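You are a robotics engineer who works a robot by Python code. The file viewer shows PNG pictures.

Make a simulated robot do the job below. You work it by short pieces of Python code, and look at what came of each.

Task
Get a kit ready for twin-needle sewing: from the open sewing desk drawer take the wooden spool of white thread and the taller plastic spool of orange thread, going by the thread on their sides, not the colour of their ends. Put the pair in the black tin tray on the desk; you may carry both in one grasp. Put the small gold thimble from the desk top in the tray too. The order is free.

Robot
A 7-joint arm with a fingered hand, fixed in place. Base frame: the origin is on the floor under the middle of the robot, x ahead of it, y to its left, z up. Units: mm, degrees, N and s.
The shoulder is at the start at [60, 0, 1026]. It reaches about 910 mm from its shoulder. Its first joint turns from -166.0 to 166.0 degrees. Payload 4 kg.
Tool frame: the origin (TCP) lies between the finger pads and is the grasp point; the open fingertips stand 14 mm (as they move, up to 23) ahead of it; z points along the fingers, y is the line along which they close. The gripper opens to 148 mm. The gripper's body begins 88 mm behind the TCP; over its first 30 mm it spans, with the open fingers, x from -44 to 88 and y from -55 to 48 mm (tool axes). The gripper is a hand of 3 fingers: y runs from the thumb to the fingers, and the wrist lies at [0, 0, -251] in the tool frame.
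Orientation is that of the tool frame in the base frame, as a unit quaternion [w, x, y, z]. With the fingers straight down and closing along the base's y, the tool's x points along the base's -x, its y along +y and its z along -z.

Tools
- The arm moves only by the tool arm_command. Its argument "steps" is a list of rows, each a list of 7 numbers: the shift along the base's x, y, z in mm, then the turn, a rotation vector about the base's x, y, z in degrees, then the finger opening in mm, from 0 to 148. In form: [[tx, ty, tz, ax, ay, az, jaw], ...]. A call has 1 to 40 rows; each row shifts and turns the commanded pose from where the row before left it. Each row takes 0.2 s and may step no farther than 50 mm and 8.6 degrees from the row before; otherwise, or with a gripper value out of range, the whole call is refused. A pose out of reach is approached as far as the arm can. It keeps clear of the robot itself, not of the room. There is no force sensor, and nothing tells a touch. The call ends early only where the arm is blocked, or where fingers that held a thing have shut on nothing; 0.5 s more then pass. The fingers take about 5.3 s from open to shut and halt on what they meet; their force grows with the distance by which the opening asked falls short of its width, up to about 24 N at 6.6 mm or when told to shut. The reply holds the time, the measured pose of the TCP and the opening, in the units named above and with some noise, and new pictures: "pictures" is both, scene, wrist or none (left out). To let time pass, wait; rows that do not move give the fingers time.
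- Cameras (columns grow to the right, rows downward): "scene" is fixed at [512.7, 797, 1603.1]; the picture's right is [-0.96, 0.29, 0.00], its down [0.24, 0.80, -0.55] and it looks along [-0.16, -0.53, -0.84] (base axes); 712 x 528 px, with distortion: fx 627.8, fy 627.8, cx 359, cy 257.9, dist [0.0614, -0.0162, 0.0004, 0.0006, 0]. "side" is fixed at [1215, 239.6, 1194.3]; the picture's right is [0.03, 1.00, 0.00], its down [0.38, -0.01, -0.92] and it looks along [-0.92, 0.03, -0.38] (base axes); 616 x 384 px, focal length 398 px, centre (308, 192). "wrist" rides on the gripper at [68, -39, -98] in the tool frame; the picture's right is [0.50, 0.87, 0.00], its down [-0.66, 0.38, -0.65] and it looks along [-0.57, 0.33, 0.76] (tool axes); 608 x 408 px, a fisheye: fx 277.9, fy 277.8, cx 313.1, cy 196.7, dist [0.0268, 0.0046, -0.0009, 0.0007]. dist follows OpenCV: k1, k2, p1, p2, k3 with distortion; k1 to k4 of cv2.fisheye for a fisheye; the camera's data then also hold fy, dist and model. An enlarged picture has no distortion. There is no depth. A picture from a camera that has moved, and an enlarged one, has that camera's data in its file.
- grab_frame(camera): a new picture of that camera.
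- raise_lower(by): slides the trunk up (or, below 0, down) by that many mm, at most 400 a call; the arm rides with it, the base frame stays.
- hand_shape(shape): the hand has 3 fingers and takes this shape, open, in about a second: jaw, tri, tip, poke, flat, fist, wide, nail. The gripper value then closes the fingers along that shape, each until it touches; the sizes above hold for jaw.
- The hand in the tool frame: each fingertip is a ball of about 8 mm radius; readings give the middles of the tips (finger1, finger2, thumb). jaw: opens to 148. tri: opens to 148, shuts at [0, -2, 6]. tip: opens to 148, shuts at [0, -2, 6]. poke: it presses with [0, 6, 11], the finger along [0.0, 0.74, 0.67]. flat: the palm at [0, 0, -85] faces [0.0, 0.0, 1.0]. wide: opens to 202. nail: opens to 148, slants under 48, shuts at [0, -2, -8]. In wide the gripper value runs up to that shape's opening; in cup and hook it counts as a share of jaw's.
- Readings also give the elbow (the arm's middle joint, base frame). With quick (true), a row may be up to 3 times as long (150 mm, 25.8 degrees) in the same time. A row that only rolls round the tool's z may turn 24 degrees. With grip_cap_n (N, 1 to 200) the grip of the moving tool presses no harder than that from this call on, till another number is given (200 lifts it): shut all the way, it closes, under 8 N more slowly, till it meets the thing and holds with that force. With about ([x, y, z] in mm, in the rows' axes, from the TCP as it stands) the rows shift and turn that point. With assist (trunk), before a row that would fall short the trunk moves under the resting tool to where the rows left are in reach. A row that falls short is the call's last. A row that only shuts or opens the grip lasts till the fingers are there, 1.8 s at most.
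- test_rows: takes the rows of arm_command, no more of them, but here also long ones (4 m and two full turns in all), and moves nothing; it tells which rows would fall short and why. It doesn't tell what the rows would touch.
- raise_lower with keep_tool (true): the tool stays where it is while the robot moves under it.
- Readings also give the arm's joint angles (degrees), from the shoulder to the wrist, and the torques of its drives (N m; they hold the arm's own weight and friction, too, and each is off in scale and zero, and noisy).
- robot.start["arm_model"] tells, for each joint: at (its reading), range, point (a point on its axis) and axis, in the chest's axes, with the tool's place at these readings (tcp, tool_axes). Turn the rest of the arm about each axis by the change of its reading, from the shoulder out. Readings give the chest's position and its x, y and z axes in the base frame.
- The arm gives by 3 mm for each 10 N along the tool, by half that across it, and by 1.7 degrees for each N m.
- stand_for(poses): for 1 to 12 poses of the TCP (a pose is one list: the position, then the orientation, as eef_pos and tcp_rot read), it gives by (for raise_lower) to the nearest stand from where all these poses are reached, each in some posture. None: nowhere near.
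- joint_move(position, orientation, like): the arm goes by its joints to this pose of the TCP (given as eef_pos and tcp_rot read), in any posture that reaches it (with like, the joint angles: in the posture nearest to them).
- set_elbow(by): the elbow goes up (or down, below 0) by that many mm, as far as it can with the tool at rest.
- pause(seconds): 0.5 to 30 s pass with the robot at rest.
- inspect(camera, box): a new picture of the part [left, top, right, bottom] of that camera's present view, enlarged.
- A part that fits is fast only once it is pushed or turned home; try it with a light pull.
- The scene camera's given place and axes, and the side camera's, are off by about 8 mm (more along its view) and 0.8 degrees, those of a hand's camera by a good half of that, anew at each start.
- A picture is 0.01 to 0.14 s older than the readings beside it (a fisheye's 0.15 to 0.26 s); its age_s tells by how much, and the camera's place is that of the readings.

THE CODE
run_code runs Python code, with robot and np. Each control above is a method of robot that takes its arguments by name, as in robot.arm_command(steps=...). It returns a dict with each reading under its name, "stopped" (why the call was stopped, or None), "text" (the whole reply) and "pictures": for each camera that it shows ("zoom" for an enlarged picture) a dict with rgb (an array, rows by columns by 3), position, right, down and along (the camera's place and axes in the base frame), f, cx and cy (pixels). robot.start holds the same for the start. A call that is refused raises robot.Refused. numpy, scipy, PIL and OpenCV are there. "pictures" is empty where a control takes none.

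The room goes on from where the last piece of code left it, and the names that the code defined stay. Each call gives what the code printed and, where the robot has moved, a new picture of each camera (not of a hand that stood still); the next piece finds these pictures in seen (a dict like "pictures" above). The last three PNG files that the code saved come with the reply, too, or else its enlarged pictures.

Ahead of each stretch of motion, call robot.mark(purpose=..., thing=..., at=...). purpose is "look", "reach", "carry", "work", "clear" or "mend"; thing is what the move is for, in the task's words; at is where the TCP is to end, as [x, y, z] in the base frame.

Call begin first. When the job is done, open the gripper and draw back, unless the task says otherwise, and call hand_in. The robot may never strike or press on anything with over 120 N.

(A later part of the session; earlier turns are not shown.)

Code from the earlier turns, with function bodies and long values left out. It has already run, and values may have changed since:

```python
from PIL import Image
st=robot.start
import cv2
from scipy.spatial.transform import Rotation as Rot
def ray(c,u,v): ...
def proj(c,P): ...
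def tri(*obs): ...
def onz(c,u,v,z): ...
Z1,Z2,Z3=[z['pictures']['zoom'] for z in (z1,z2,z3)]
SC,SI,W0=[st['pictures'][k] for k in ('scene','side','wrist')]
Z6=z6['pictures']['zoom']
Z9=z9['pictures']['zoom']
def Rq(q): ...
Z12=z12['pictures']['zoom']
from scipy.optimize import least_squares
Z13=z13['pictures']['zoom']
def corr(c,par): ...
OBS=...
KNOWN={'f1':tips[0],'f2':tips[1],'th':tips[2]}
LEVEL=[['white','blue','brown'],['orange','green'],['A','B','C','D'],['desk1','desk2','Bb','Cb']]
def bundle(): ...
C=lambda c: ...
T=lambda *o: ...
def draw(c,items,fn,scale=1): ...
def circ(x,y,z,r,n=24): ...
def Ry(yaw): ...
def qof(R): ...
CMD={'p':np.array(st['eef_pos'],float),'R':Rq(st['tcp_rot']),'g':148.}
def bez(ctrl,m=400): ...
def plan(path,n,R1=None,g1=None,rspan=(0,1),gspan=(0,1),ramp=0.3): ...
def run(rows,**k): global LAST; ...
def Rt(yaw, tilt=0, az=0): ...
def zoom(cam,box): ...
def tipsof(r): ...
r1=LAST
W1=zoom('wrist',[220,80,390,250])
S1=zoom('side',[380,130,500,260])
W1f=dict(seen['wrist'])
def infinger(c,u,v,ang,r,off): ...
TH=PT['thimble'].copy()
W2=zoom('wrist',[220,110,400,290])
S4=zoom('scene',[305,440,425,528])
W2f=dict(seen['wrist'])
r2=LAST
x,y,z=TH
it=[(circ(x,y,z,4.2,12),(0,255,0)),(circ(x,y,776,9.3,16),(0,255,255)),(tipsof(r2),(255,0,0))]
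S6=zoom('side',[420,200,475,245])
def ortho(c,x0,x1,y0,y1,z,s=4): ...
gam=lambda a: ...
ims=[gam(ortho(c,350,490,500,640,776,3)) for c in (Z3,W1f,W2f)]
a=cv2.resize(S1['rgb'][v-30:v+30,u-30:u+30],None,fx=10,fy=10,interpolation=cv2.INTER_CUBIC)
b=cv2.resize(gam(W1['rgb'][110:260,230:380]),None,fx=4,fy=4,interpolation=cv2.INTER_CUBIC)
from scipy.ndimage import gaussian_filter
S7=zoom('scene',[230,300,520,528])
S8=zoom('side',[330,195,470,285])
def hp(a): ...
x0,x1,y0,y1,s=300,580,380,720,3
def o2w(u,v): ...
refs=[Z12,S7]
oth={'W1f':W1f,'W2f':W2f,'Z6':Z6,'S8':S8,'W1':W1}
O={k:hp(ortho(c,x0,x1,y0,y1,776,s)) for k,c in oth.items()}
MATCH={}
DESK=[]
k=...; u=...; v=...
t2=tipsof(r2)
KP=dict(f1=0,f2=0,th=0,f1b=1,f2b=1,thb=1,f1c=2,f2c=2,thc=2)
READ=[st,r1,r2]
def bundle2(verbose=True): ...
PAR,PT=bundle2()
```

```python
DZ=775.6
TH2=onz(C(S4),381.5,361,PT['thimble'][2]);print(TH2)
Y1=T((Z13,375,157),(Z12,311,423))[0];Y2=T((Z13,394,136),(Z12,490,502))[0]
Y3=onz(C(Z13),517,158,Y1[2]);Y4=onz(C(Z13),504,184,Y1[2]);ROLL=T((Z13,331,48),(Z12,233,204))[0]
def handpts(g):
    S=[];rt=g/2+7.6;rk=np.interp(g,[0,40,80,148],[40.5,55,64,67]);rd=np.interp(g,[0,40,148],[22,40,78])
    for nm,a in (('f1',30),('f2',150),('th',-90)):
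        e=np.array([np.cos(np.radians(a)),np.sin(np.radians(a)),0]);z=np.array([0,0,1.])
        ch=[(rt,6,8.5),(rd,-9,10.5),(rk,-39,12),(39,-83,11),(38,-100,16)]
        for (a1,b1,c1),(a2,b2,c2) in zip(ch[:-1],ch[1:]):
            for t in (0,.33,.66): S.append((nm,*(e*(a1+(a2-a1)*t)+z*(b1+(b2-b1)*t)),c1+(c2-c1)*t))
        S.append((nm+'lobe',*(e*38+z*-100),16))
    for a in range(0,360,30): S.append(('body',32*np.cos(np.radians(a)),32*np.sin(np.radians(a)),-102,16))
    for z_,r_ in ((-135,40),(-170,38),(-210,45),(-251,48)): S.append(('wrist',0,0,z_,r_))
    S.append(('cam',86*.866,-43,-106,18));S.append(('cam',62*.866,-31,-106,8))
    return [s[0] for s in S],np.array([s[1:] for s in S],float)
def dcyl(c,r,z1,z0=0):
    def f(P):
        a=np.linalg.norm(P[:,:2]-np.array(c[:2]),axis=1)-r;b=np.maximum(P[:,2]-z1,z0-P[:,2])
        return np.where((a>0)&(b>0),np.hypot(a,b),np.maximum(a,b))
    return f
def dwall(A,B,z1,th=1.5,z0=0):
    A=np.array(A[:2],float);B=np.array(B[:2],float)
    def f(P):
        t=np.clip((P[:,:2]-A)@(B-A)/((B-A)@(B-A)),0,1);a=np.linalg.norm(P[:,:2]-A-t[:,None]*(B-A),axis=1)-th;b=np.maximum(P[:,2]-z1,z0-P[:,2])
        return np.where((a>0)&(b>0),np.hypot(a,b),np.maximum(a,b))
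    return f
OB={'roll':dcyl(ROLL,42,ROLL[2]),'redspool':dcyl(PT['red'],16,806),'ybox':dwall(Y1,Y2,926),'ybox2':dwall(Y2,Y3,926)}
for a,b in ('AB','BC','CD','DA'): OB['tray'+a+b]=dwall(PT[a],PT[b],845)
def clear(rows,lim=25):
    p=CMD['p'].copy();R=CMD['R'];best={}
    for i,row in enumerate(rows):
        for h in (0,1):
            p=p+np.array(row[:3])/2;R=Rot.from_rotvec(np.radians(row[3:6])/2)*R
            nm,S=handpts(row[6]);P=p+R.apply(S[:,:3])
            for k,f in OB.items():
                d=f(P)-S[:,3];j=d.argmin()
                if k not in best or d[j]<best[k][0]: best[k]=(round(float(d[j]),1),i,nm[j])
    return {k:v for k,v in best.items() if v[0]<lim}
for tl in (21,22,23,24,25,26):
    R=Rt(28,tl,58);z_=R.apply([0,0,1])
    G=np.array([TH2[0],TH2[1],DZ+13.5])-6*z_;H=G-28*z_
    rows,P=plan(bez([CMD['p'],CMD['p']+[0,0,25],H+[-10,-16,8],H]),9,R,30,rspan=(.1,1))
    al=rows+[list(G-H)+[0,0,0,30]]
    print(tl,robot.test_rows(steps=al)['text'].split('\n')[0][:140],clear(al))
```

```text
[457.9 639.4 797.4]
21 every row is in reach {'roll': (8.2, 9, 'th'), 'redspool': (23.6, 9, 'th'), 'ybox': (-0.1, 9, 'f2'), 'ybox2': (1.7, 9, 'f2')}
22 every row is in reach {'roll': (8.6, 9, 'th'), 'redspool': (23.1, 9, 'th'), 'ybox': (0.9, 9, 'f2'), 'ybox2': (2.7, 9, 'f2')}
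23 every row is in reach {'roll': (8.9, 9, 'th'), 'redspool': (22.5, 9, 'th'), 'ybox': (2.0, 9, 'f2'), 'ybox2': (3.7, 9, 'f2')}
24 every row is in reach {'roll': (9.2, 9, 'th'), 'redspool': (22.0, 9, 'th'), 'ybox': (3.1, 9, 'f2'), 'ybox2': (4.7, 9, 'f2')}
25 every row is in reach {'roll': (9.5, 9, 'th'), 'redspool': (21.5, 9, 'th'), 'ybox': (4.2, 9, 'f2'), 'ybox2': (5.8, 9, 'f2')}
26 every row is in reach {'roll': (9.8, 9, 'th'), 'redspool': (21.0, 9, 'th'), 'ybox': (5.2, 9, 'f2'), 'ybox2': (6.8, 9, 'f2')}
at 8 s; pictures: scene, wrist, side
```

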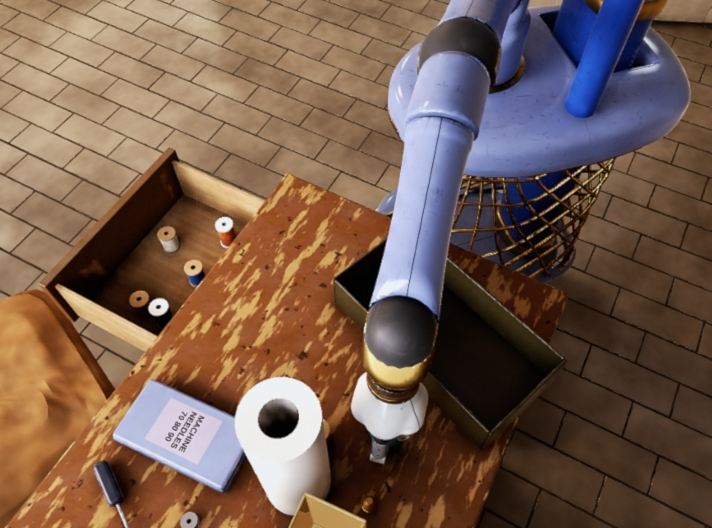

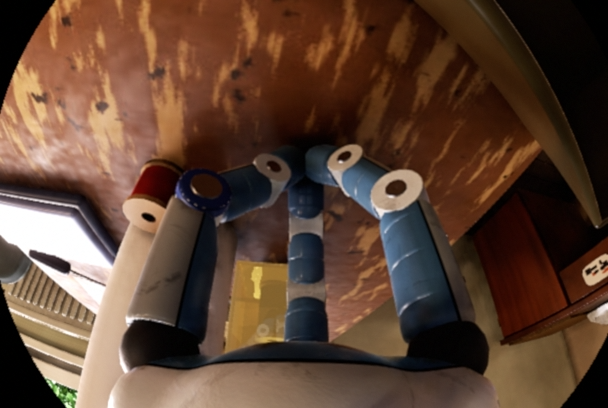

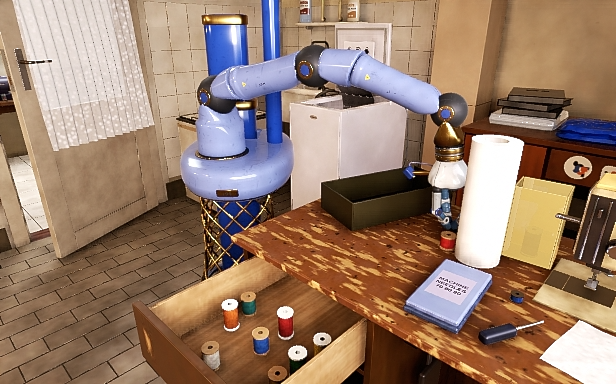

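```python
RT=Rt(28,24,58);zz=RT.apply([0,0,1])
G=np.array([TH2[0],TH2[1],DZ+13.0])-6*zz;H=G-28*zz
rows,P=plan(bez([CMD['p'],CMD['p']+[0,0,25],H+[-10,-16,8],H]),10,RT,28,rspan=(.1,1),gspan=(0,.8))
print(clear(rows))
robot.mark(purpose='mend',thing='small gold thimble',at=G.tolist())
r3=run(rows)
W3=zoom('wrist',[220,90,400,270]);S9=zoom('scene',[305,440,425,528])
x,y,z=TH2
it=[(circ(x,y,z,4.0,12),(0,255,0)),(circ(x,y,DZ,9.3,16),(0,255,255)),(tipsof(LAST),(255,0,0))]
draw(W3,it,'a.png',1.5);draw(S9,it,'b.png',1.5)
```

```text
{'roll': (16.6, 9, 'th'), 'ybox': (15.0, 9, 'f2'), 'ybox2': (16.4, 9, 'f2')}
clock: 10.8
eef_pos: [451.7, 629.8, 818.5]
tcp_rot: [0.148, -0.238, 0.949, 0.144]
finger_gap: 28.5
shape: jaw
fingertips: [[19.3, 11.1, 6.3], [-18.9, 10.7, 4.9], [0.3, -21.6, 6.3]]
joint angles: [-55.5, 66.6, 7.1, 44.1, -8.5, 45.7, -56.6]
joint torques: [0.54, -22.32, 2.32, -7.31, -0.11, -0.2, 0.19]
elbow: [241.8, 269.5, 1126.0]
joints allow a turn about the tool's z of: [250.0, -130.0]
trunk travel left (down, up): [-461.0, 129.0]
chest position: [0.3, 0.5, 1026.9]
chest axes: [[1.0, 0.0, 0.0], [0.0, 1.0, -0.0003], [0.0, 0.0003, 1.0]]
cmd [450.6 627.7 819.7] stopped None
at 11 s; pictures: scene, wrist, side, a.png, b.png
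```

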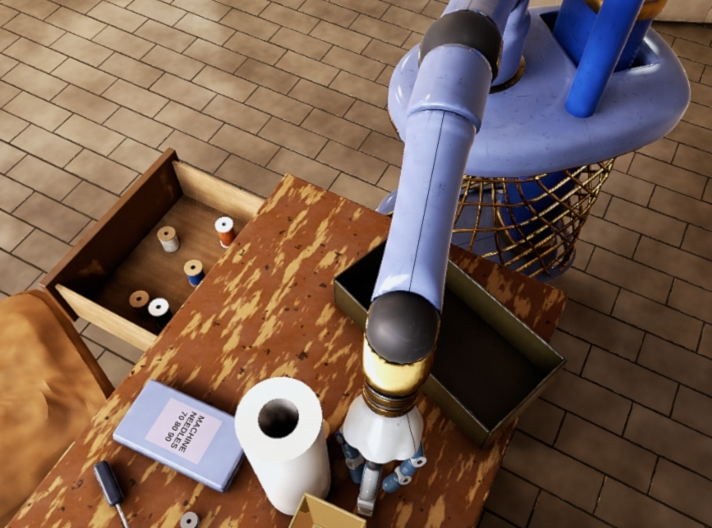

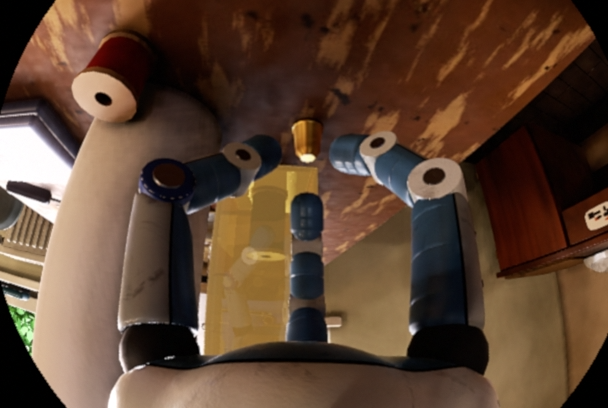

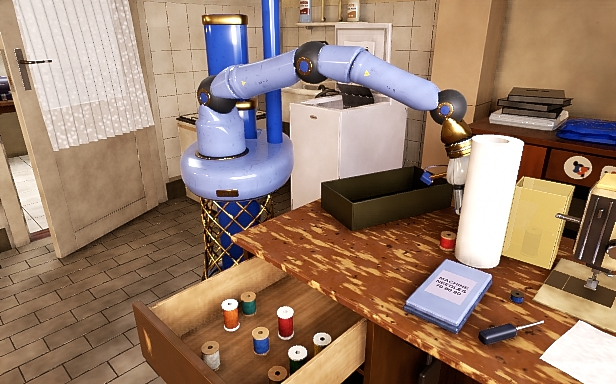

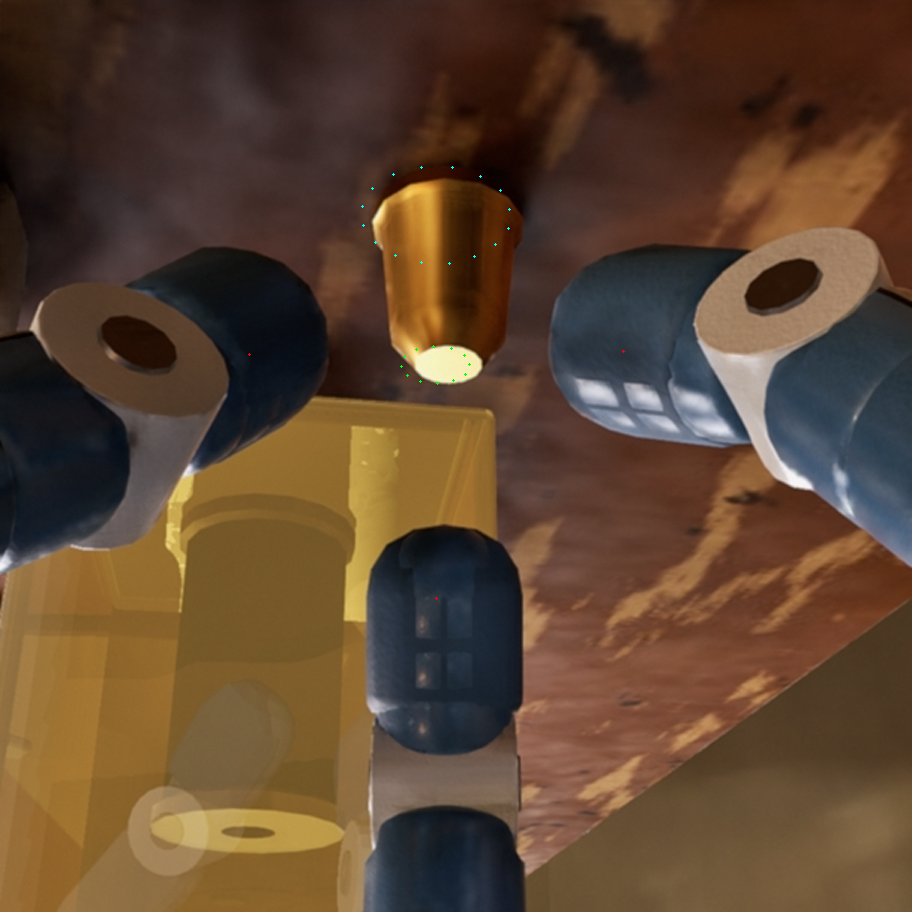

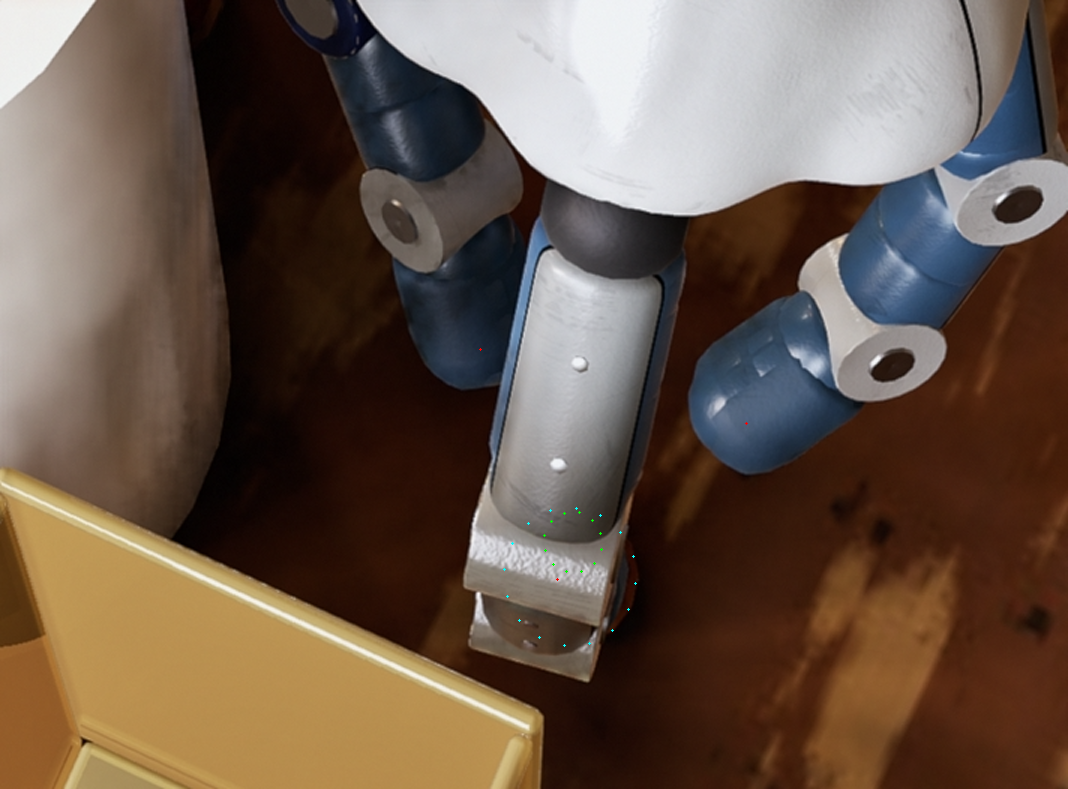

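```python
err=np.array(LAST['eef_pos'])-CMD['p']
G=np.array([TH2[0]-0.3,TH2[1]+0.5,DZ+12.6])-6*zz
rows,P=plan([CMD['p'],G-err*0.8],6,g1=22,gspan=(.5,1),ramp=.4)
for r_,g_ in zip(rows,[28,28,28,25,22,22]): r_[6]=g_
print(clear(rows))
r4=run(rows,grip_cap_n=2)
W4=zoom('wrist',[220,100,400,280]);S10=zoom('scene',[305,440,425,528])
it=[(circ(x,y,z,4.0,12),(0,255,0)),(circ(x,y,DZ,9.3,16),(0,255,255)),(tipsof(LAST),(255,0,0))]
draw(W4,it,'a.png',1.5);draw(S10,it,'b.png',1.5);print(tipsof(LAST))
```

```text
{'roll': (11.7, 5, 'th'), 'redspool': (24.5, 5, 'th'), 'ybox': (7.4, 5, 'f2'), 'ybox2': (8.8, 5, 'f2')}
clock: 12.4
eef_pos: [456.7, 637.3, 794.2]
tcp_rot: [0.149, -0.238, 0.949, 0.145]
finger_gap: 23.1
shape: jaw
fingertips: [[15.7, 9.3, 4.7], [-16.0, 9.0, 5.8], [-0.2, -19.5, 5.2]]
joint angles: [-55.8, 71.9, 7.2, 37.8, -8.6, 46.6, -56.9]
joint torques: [0.16, -22.11, 2.43, -7.09, 0.03, -0.26, 0.2]
elbow: [244.6, 278.0, 1095.7]
joints allow a turn about the tool's z of: [250.0, -120.0]
trunk travel left (down, up): [-461.0, 129.0]
chest position: [0.3, 0.4, 1026.9]
chest axes: [[1.0, 0.0, 0.0], [0.0, 1.0, -0.0002], [0.0, 0.0002, 1.0]]
cmd [455.4 636.1 794.6] stopped None
[[439.87815059 640.37145025 786.28409349]
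 [466.9651907  653.44239513 796.3653959 ]
 [467.62628932 622.70837875 785.53796842]]
at 12 s; pictures: scene, wrist, side, a.png, b.png
```

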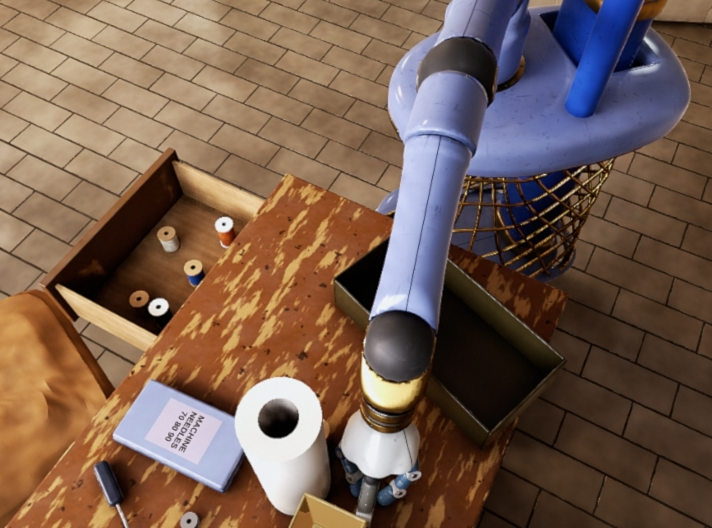

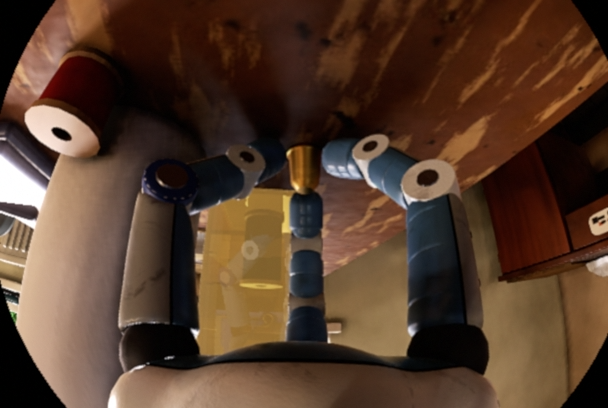

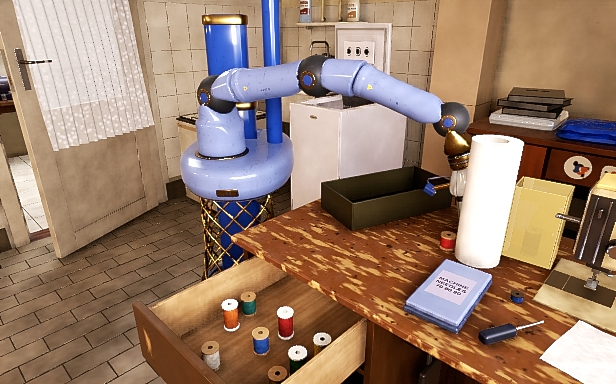

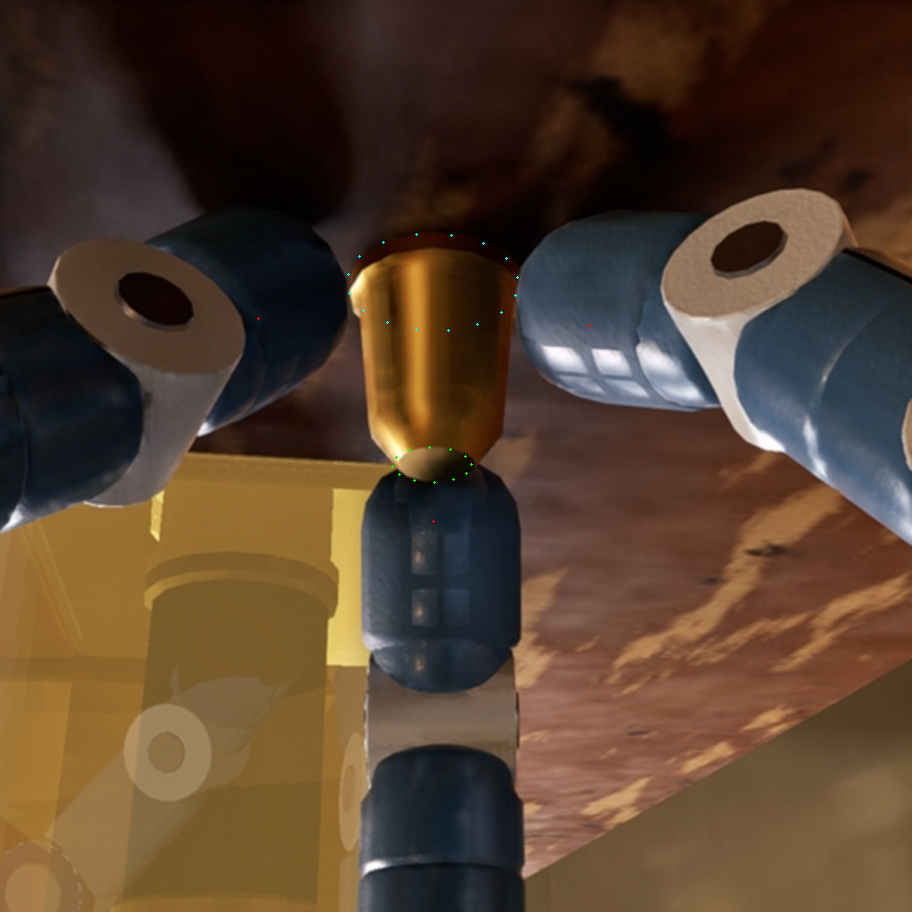

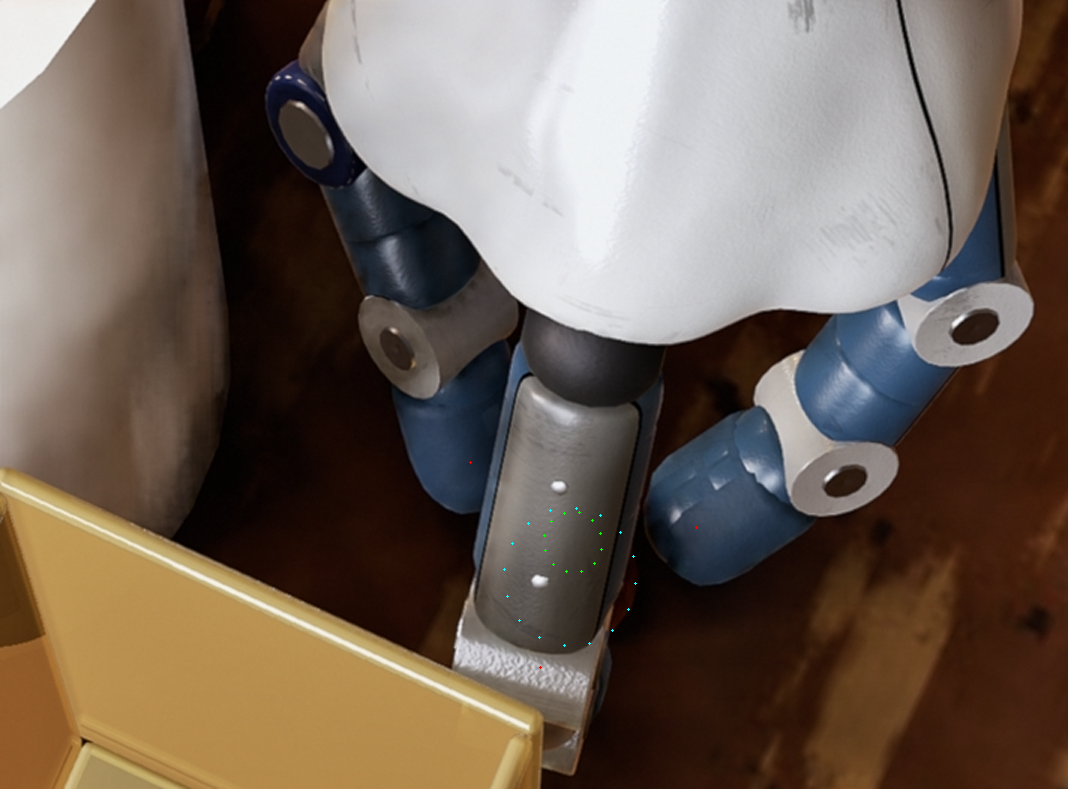

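```python
r5=run([[0,0,-2,0,0,0,22],[0,0,0,0,0,0,17]],grip_cap_n=2)
W5=zoom('wrist',[220,100,400,280])
it=[(circ(x,y,z,4.0,12),(0,255,0)),(circ(x,y,DZ,9.3,16),(0,255,255)),(tipsof(LAST),(255,0,0))]
draw(W5,it,'a.png',1.5);print(tipsof(LAST))
```

```text
clock: 13.3
eef_pos: [455.5, 637.2, 792.7]
tcp_rot: [0.149, -0.237, 0.949, 0.144]
finger_gap: 16.5
shape: jaw
fingertips: [[14.4, 7.6, 6.1], [-14.1, 8.1, 6.0], [-0.2, -14.9, 6.1]]
joint angles: [-55.9, 72.0, 7.2, 37.7, -8.7, 46.6, -56.9]
joint torques: [-0.58, -20.3, 2.6, -6.4, 0.13, 0.03, 0.2]
elbow: [239.6, 276.1, 1095.1]
joints allow a turn about the tool's z of: [250.0, -120.0]
trunk travel left (down, up): [-461.0, 129.0]
chest position: [0.2, 0.1, 1026.9]
chest axes: [[1.0, 0.0, 0.0001], [0.0, 1.0, 0.0001], [-0.0001, -0.0001, 1.0]]
cmd [455.4 636.1 792.6] stopped None
[[440.92092533 639.86805914 783.60813318]
 [464.68462399 651.85717565 793.80900134]
 [464.32170496 626.77248404 784.17331058]]
at 13 s; pictures: scene, wrist, side, a.png
```

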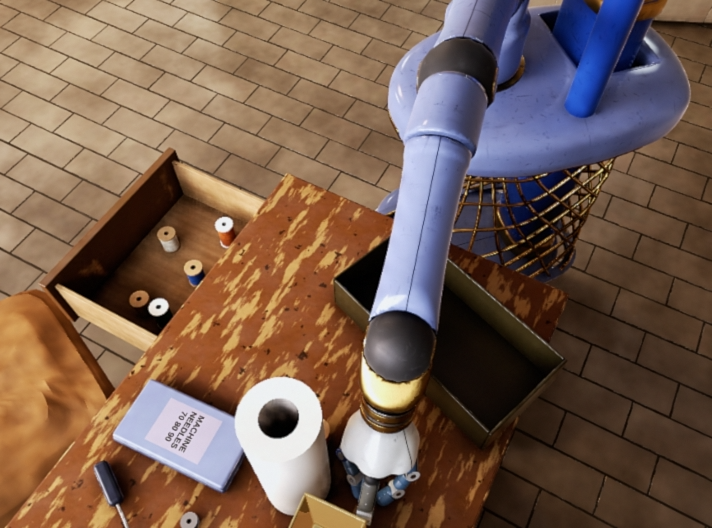

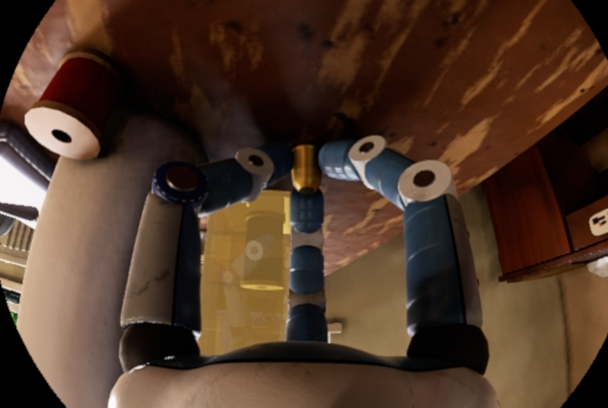

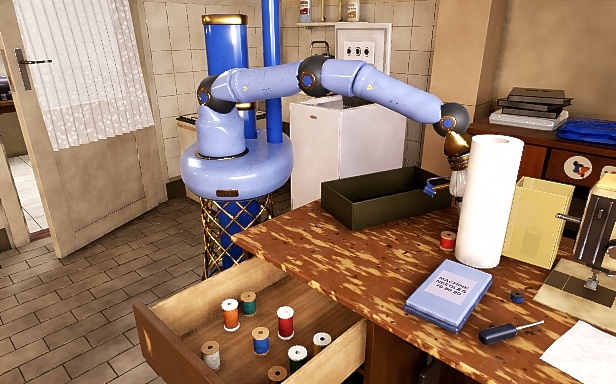

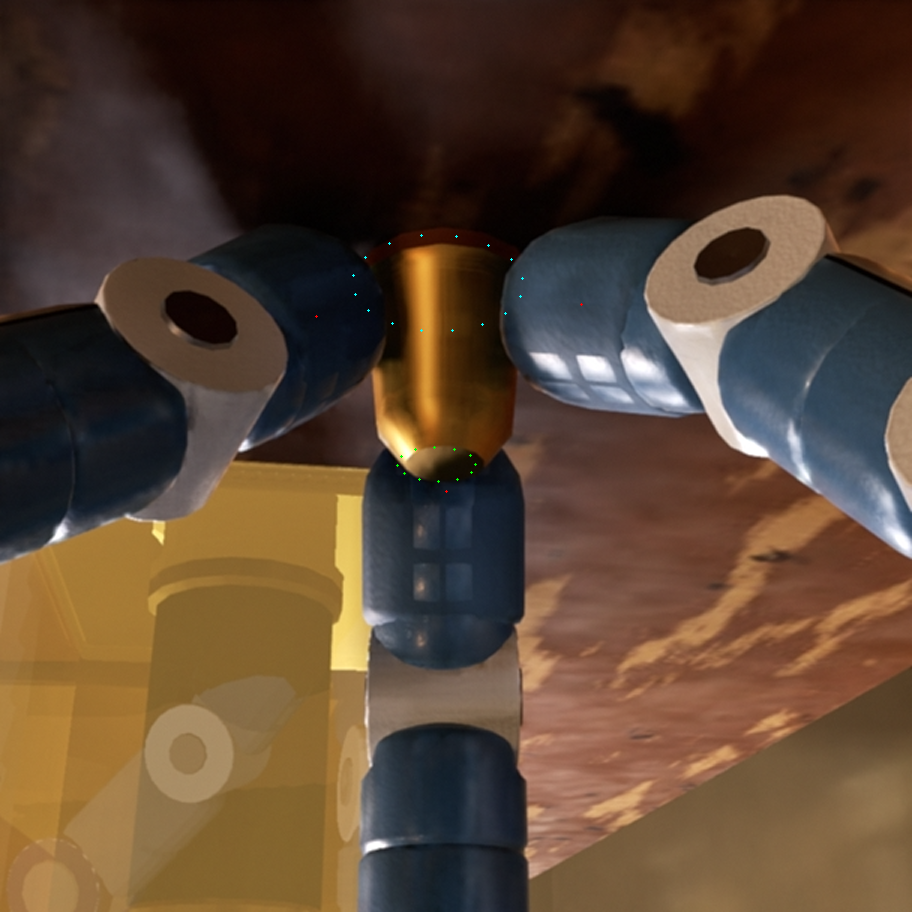

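```python
r6=run([[0,0,0.6,0,0,0,13.8],[0,0,0,0,0,0,13.8]],grip_cap_n=2)
W6=zoom('wrist',[220,100,400,280])
it=[(circ(x,y,z,4.0,12),(0,255,0)),(circ(x,y,DZ,9.3,16),(0,255,255)),(tipsof(LAST),(255,0,0))]
draw(W6,it,'a.png',1.5);print(tipsof(LAST))
```

```text
clock: 13.8
eef_pos: [455.5, 637.2, 792.3]
tcp_rot: [0.149, -0.238, 0.949, 0.144]
finger_gap: 16.5
shape: jaw
fingertips: [[13.7, 8.2, 5.1], [-13.3, 7.7, 5.2], [-0.2, -13.6, 5.3]]
joint angles: [-55.8, 72.0, 7.2, 37.7, -8.6, 46.6, -56.9]
joint torques: [0.23, -21.49, 2.79, -6.86, 0.2, 0.07, 0.08]
elbow: [239.6, 276.1, 1095.1]
joints allow a turn about the tool's z of: [250.0, -120.0]
trunk travel left (down, up): [-461.0, 129.0]
chest position: [0.3, 0.3, 1026.9]
chest axes: [[1.0, 0.0, 0.0], [0.0, 1.0, 0.0], [0.0, 0.0, 1.0]]
cmd [455.4 636.1 793.2] stopped None
[[440.99719971 640.28677781 784.484593  ]
 [464.00903935 650.93447653 793.77661906]
 [463.529654   627.61021934 784.77332985]]
at 14 s; pictures: scene, wrist, side, a.png
```

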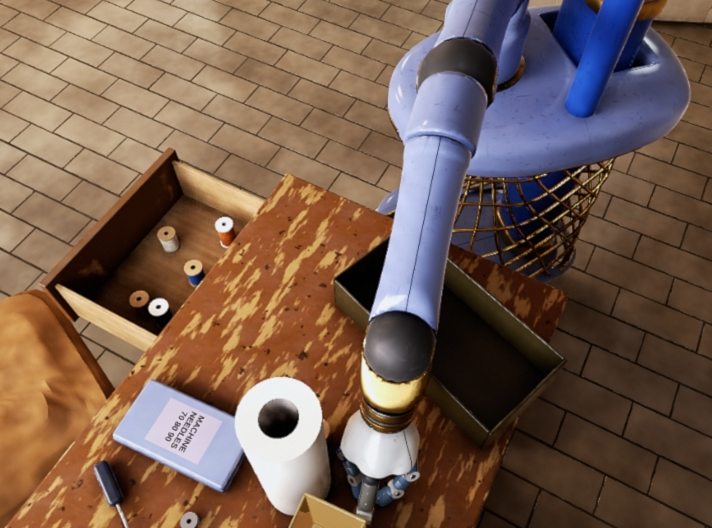

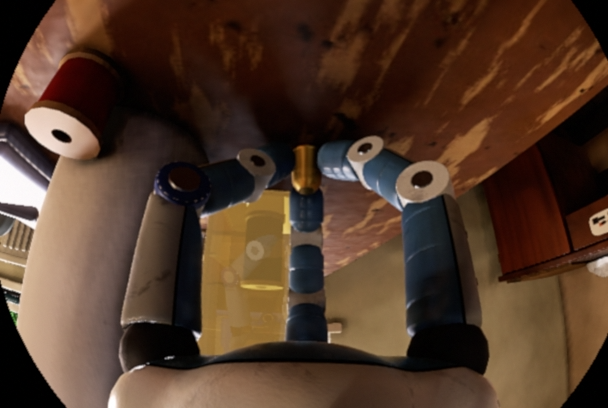

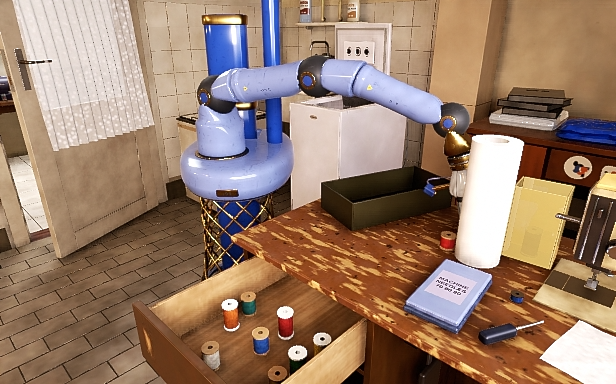

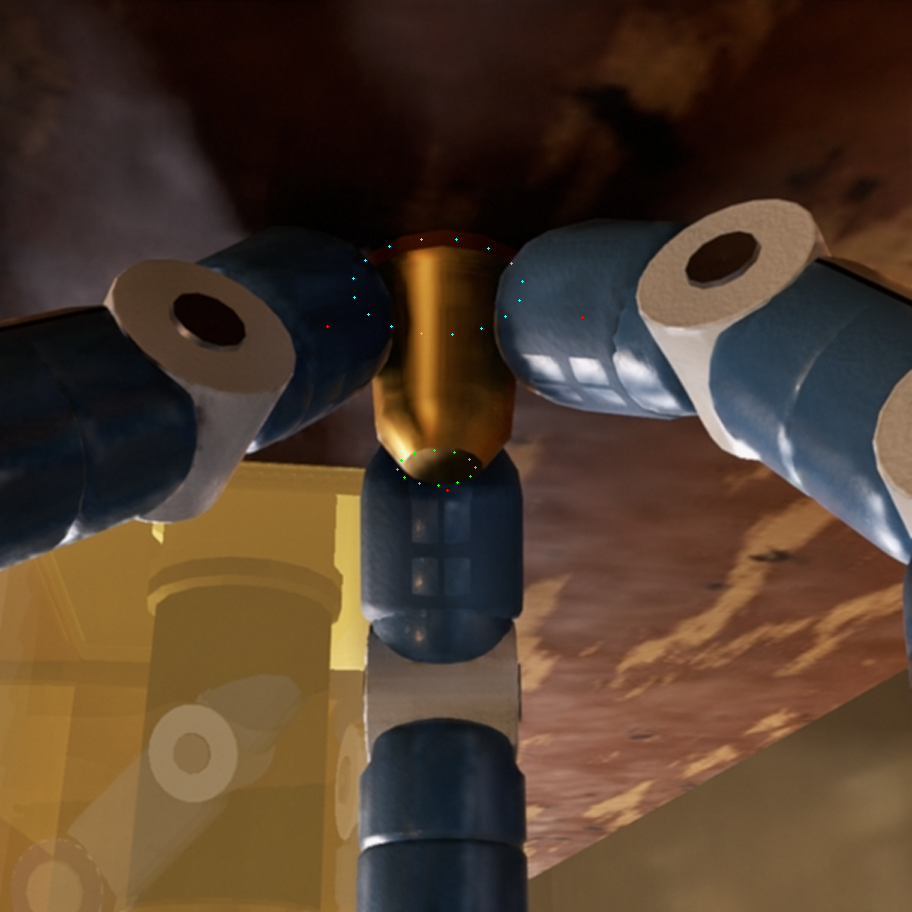

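```python
TC=np.mean([PT[k] for k in 'ABCD'],0);eL=(PT['C']-PT['B']);eL[2]=0;eL/=np.linalg.norm(eL);eN=np.array([eL[1],-eL[0],0])
PLT=TC+eL*70+eN*5;PLT[2]=DZ+20
robot.mark(purpose='carry',thing='small gold thimble',at=PLT.tolist())
p=CMD['p']
rows,P=plan(bez([p,p+[-2,-3,7],p+[-22,-26,16]]),6,ramp=.4)
print(clear(rows))
r7=run(rows)
W7=zoom('wrist',[220,100,400,280])
```

```text
{'roll': (13.7, 0, 'th'), 'ybox': (11.0, 0, 'f2'), 'ybox2': (12.3, 0, 'f2'), 'trayBC': (13.1, 5, 'cam')}
clock: 15.5
eef_pos: [435.1, 610.8, 807.7]
tcp_rot: [0.149, -0.238, 0.949, 0.145]
finger_gap: 15.5
shape: jaw
fingertips: [[13.1, 7.0, 5.8], [-11.7, 7.3, 4.9], [-0.2, -13.6, 5.3]]
joint angles: [-56.4, 60.9, 4.5, 57.2, -6.2, 38.0, -56.3]
joint torques: [0.02, -21.18, 2.17, -7.05, 0.01, -0.06, 0.18]
elbow: [228.9, 262.8, 1159.1]
joints allow a turn about the tool's z of: [260.0, -140.0]
trunk travel left (down, up): [-461.0, 129.0]
chest position: [0.4, 0.4, 1026.5]
chest axes: [[1.0, 0.0, -0.0001], [0.0, 1.0, -0.0002], [0.0001, 0.0002, 1.0]]
cmd [433.4 610.1 809.2] stopped None
at 15 s; pictures: scene, wrist, side, 066_zoom.png
```

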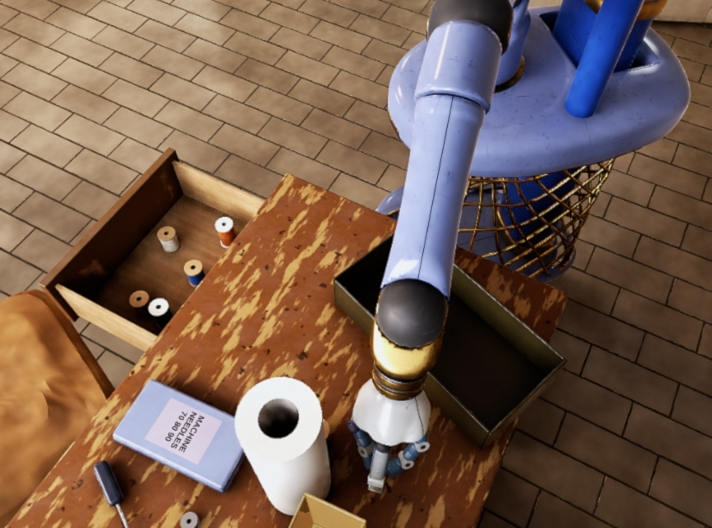

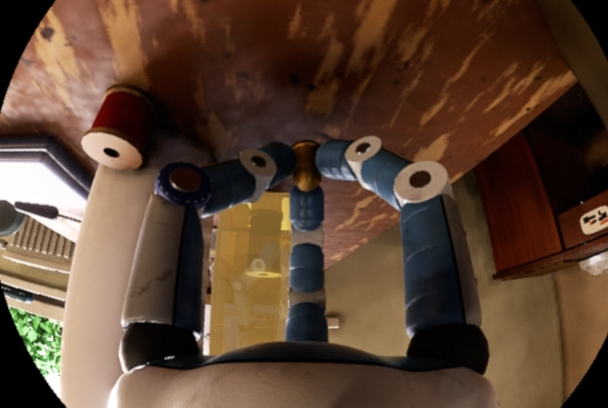

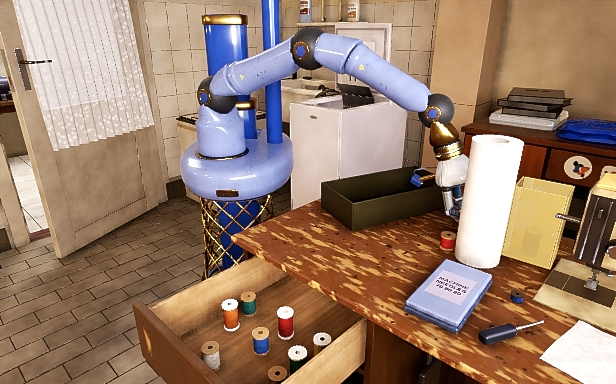

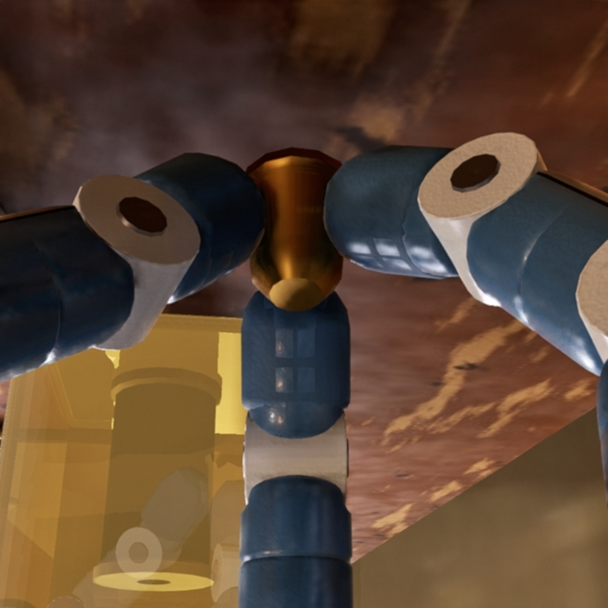

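```python
r=robot.pause(seconds=0.5);print(r['text'])
W8=zoom('wrist',[220,100,400,280])
crop=lambda c:cv2.resize(gam(c['rgb'][130:350,210:380]),None,fx=3,fy=3,interpolation=cv2.INTER_CUBIC)
Image.fromarray(np.hstack([crop(W6),crop(W7),crop(W8)])).save('a.png')
```

```text
clock: 16.0
eef_pos: [434.8, 611.0, 807.3]
tcp_rot: [0.148, -0.237, 0.949, 0.145]
finger_gap: 15.1
shape: jaw
fingertips: [[13.2, 6.9, 5.5], [-11.7, 7.3, 4.9], [-0.2, -13.6, 5.3]]
joint angles: [-56.4, 61.0, 4.6, 57.1, -6.2, 38.0, -56.2]
joint torques: [0.44, -20.8, 2.3, -7.64, -0.03, -0.16, 0.18]
elbow: [231.3, 260.9, 1158.4]
trunk travel left (down, up): [-461.0, 129.0]
chest position: [0.4, 0.4, 1026.5]
chest axes: [[1.0, 0.0, -0.0001], [0.0, 1.0, -0.0002], [0.0001, 0.0002, 1.0]]
at 16 s; pictures: scene, wrist, side, a.png
```

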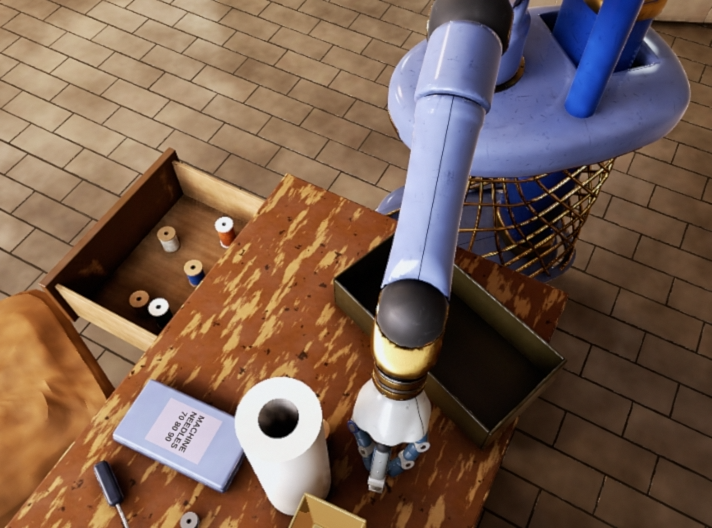

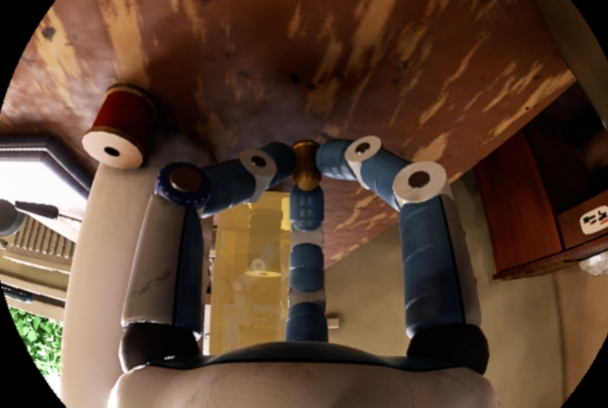

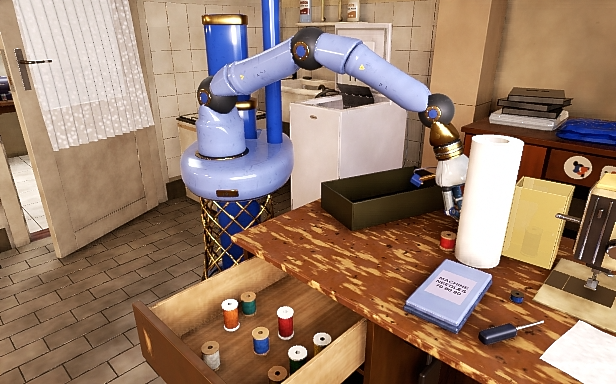

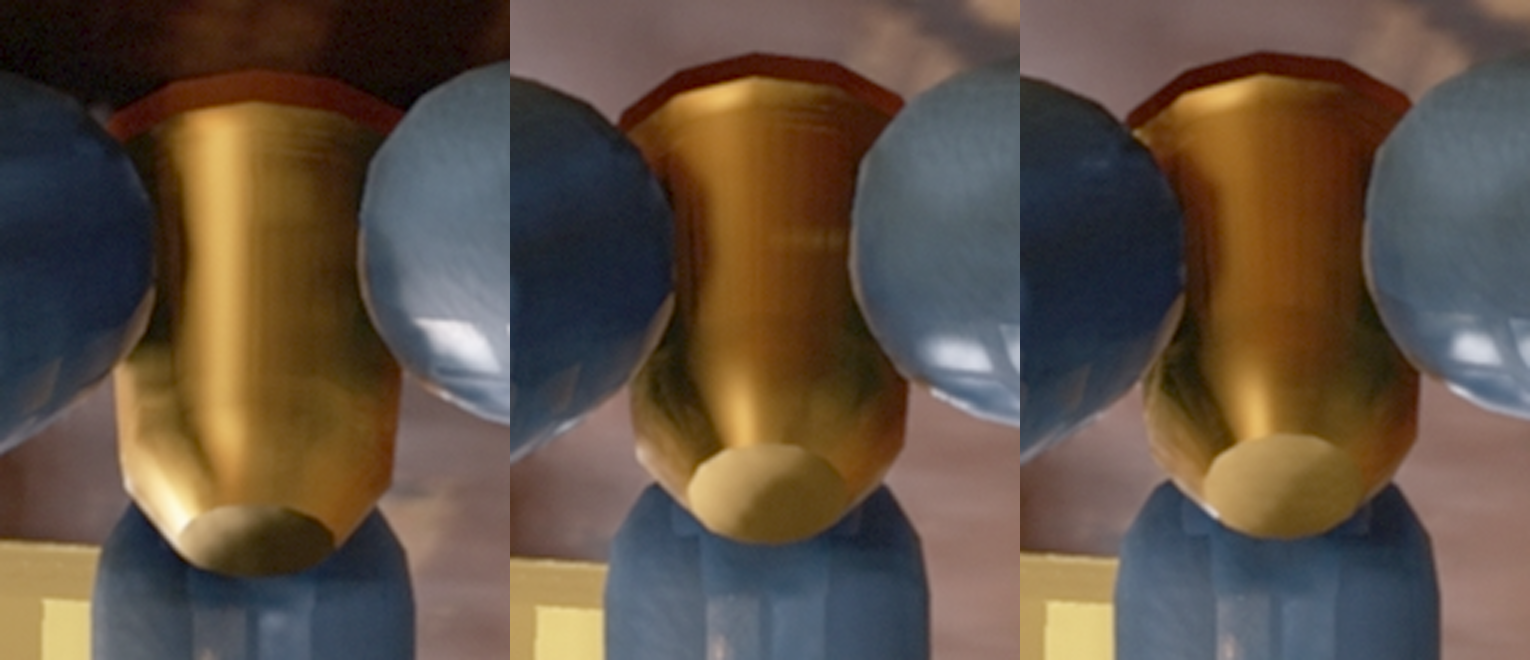

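```python
p=CMD['p'];E=TC+eL*70;E[2]=803
RP=Rt(28,5,58)
rows,P=plan(bez([p,p+[-25,-18,85],[E[0]+30,E[1]+15,935],[E[0],E[1],890],E]),14,RP,rspan=(.1,.7),ramp=.3)
print(np.c_[P,(P-PT['B'])@eN].round(0),clear(rows),robot.test_rows(steps=rows)['text'].split('\n')[0])
c=clear(rows)
if min([v[0] for v in c.values()]+[99])>8:
    r8=run(rows)
    W9=zoom('wrist',[220,100,400,280])
    W9f=dict(robot.grab_frame(camera='wrist')['pictures']['wrist']);W9f['cam']='wrist';W9f['Rt']=Rq(LAST['tcp_rot'])
    Image.fromarray(np.hstack([crop(W6),crop(W8),crop(W9)])).save('a.png')
    def rect(z,ins=2.5):
        Q=[PT[k]-np.sign((PT[k]-TC)@eL)*eL*ins-np.sign((PT[k]-TC)@eN)*eN*ins for k in 'ABCD']
        L=np.vstack([np.linspace(Q[i],Q[(i+1)%4],40) for i in range(4)]);L[:,2]=z;return L
    d=dict(W9f);d['rgb']=(255*(d['rgb']/255.)**0.45).astype(np.uint8)
    fr=lambda c,P:P[(P-c['position'])@c['along']>5]
    draw(d,[(fr(d,rect(778)),(0,255,0))],'b.png',2)
```

```text
[[432. 609. 814. 119.]
 [427. 606. 827. 112.]
 [416. 599. 844. 100.]
 [400. 590. 863.  82.]
 [381. 579. 878.  60.]
 [360. 567. 890.  36.]
 [337. 555. 896.  10.]
 [313. 543. 897. -17.]
 [291. 531. 887. -42.]
 [275. 523. 868. -60.]
 [267. 518. 844. -69.]
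 [264. 517. 822. -73.]
 [263. 517. 808. -73.]
 [263. 517. 803. -73.]] {'trayBC': (14.7, 0, 'cam'), 'trayDA': (16.7, 13, 'f1')} every row is in reach
clock: 19.1
eef_pos: [263.4, 517.2, 803.0]
tcp_rot: [0.032, -0.242, 0.969, 0.031]
finger_gap: 15.1
shape: jaw
fingertips: [[12.8, 6.2, 5.4], [-12.5, 6.6, 6.1], [-0.2, -13.6, 5.3]]
joint angles: [-65.1, 45.6, 5.7, 85.4, -7.2, 44.3, -44.1]
joint torques: [0.03, -17.86, 2.09, -5.84, 0.05, 0.11, 0.17]
elbow: [169.9, 243.7, 1234.0]
joints allow a turn about the tool's z of: [260.0, -160.0]
trunk travel left (down, up): [-461.0, 129.0]
chest position: [0.4, 0.4, 1026.5]
chest axes: [[1.0, 0.0, -0.0001], [0.0, 1.0, -0.0002], [0.0001, 0.0002, 1.0]]
cmd [263.2 516.6 803. ] stopped None
at 19 s; pictures: scene, wrist, side, a.png, b.png
```

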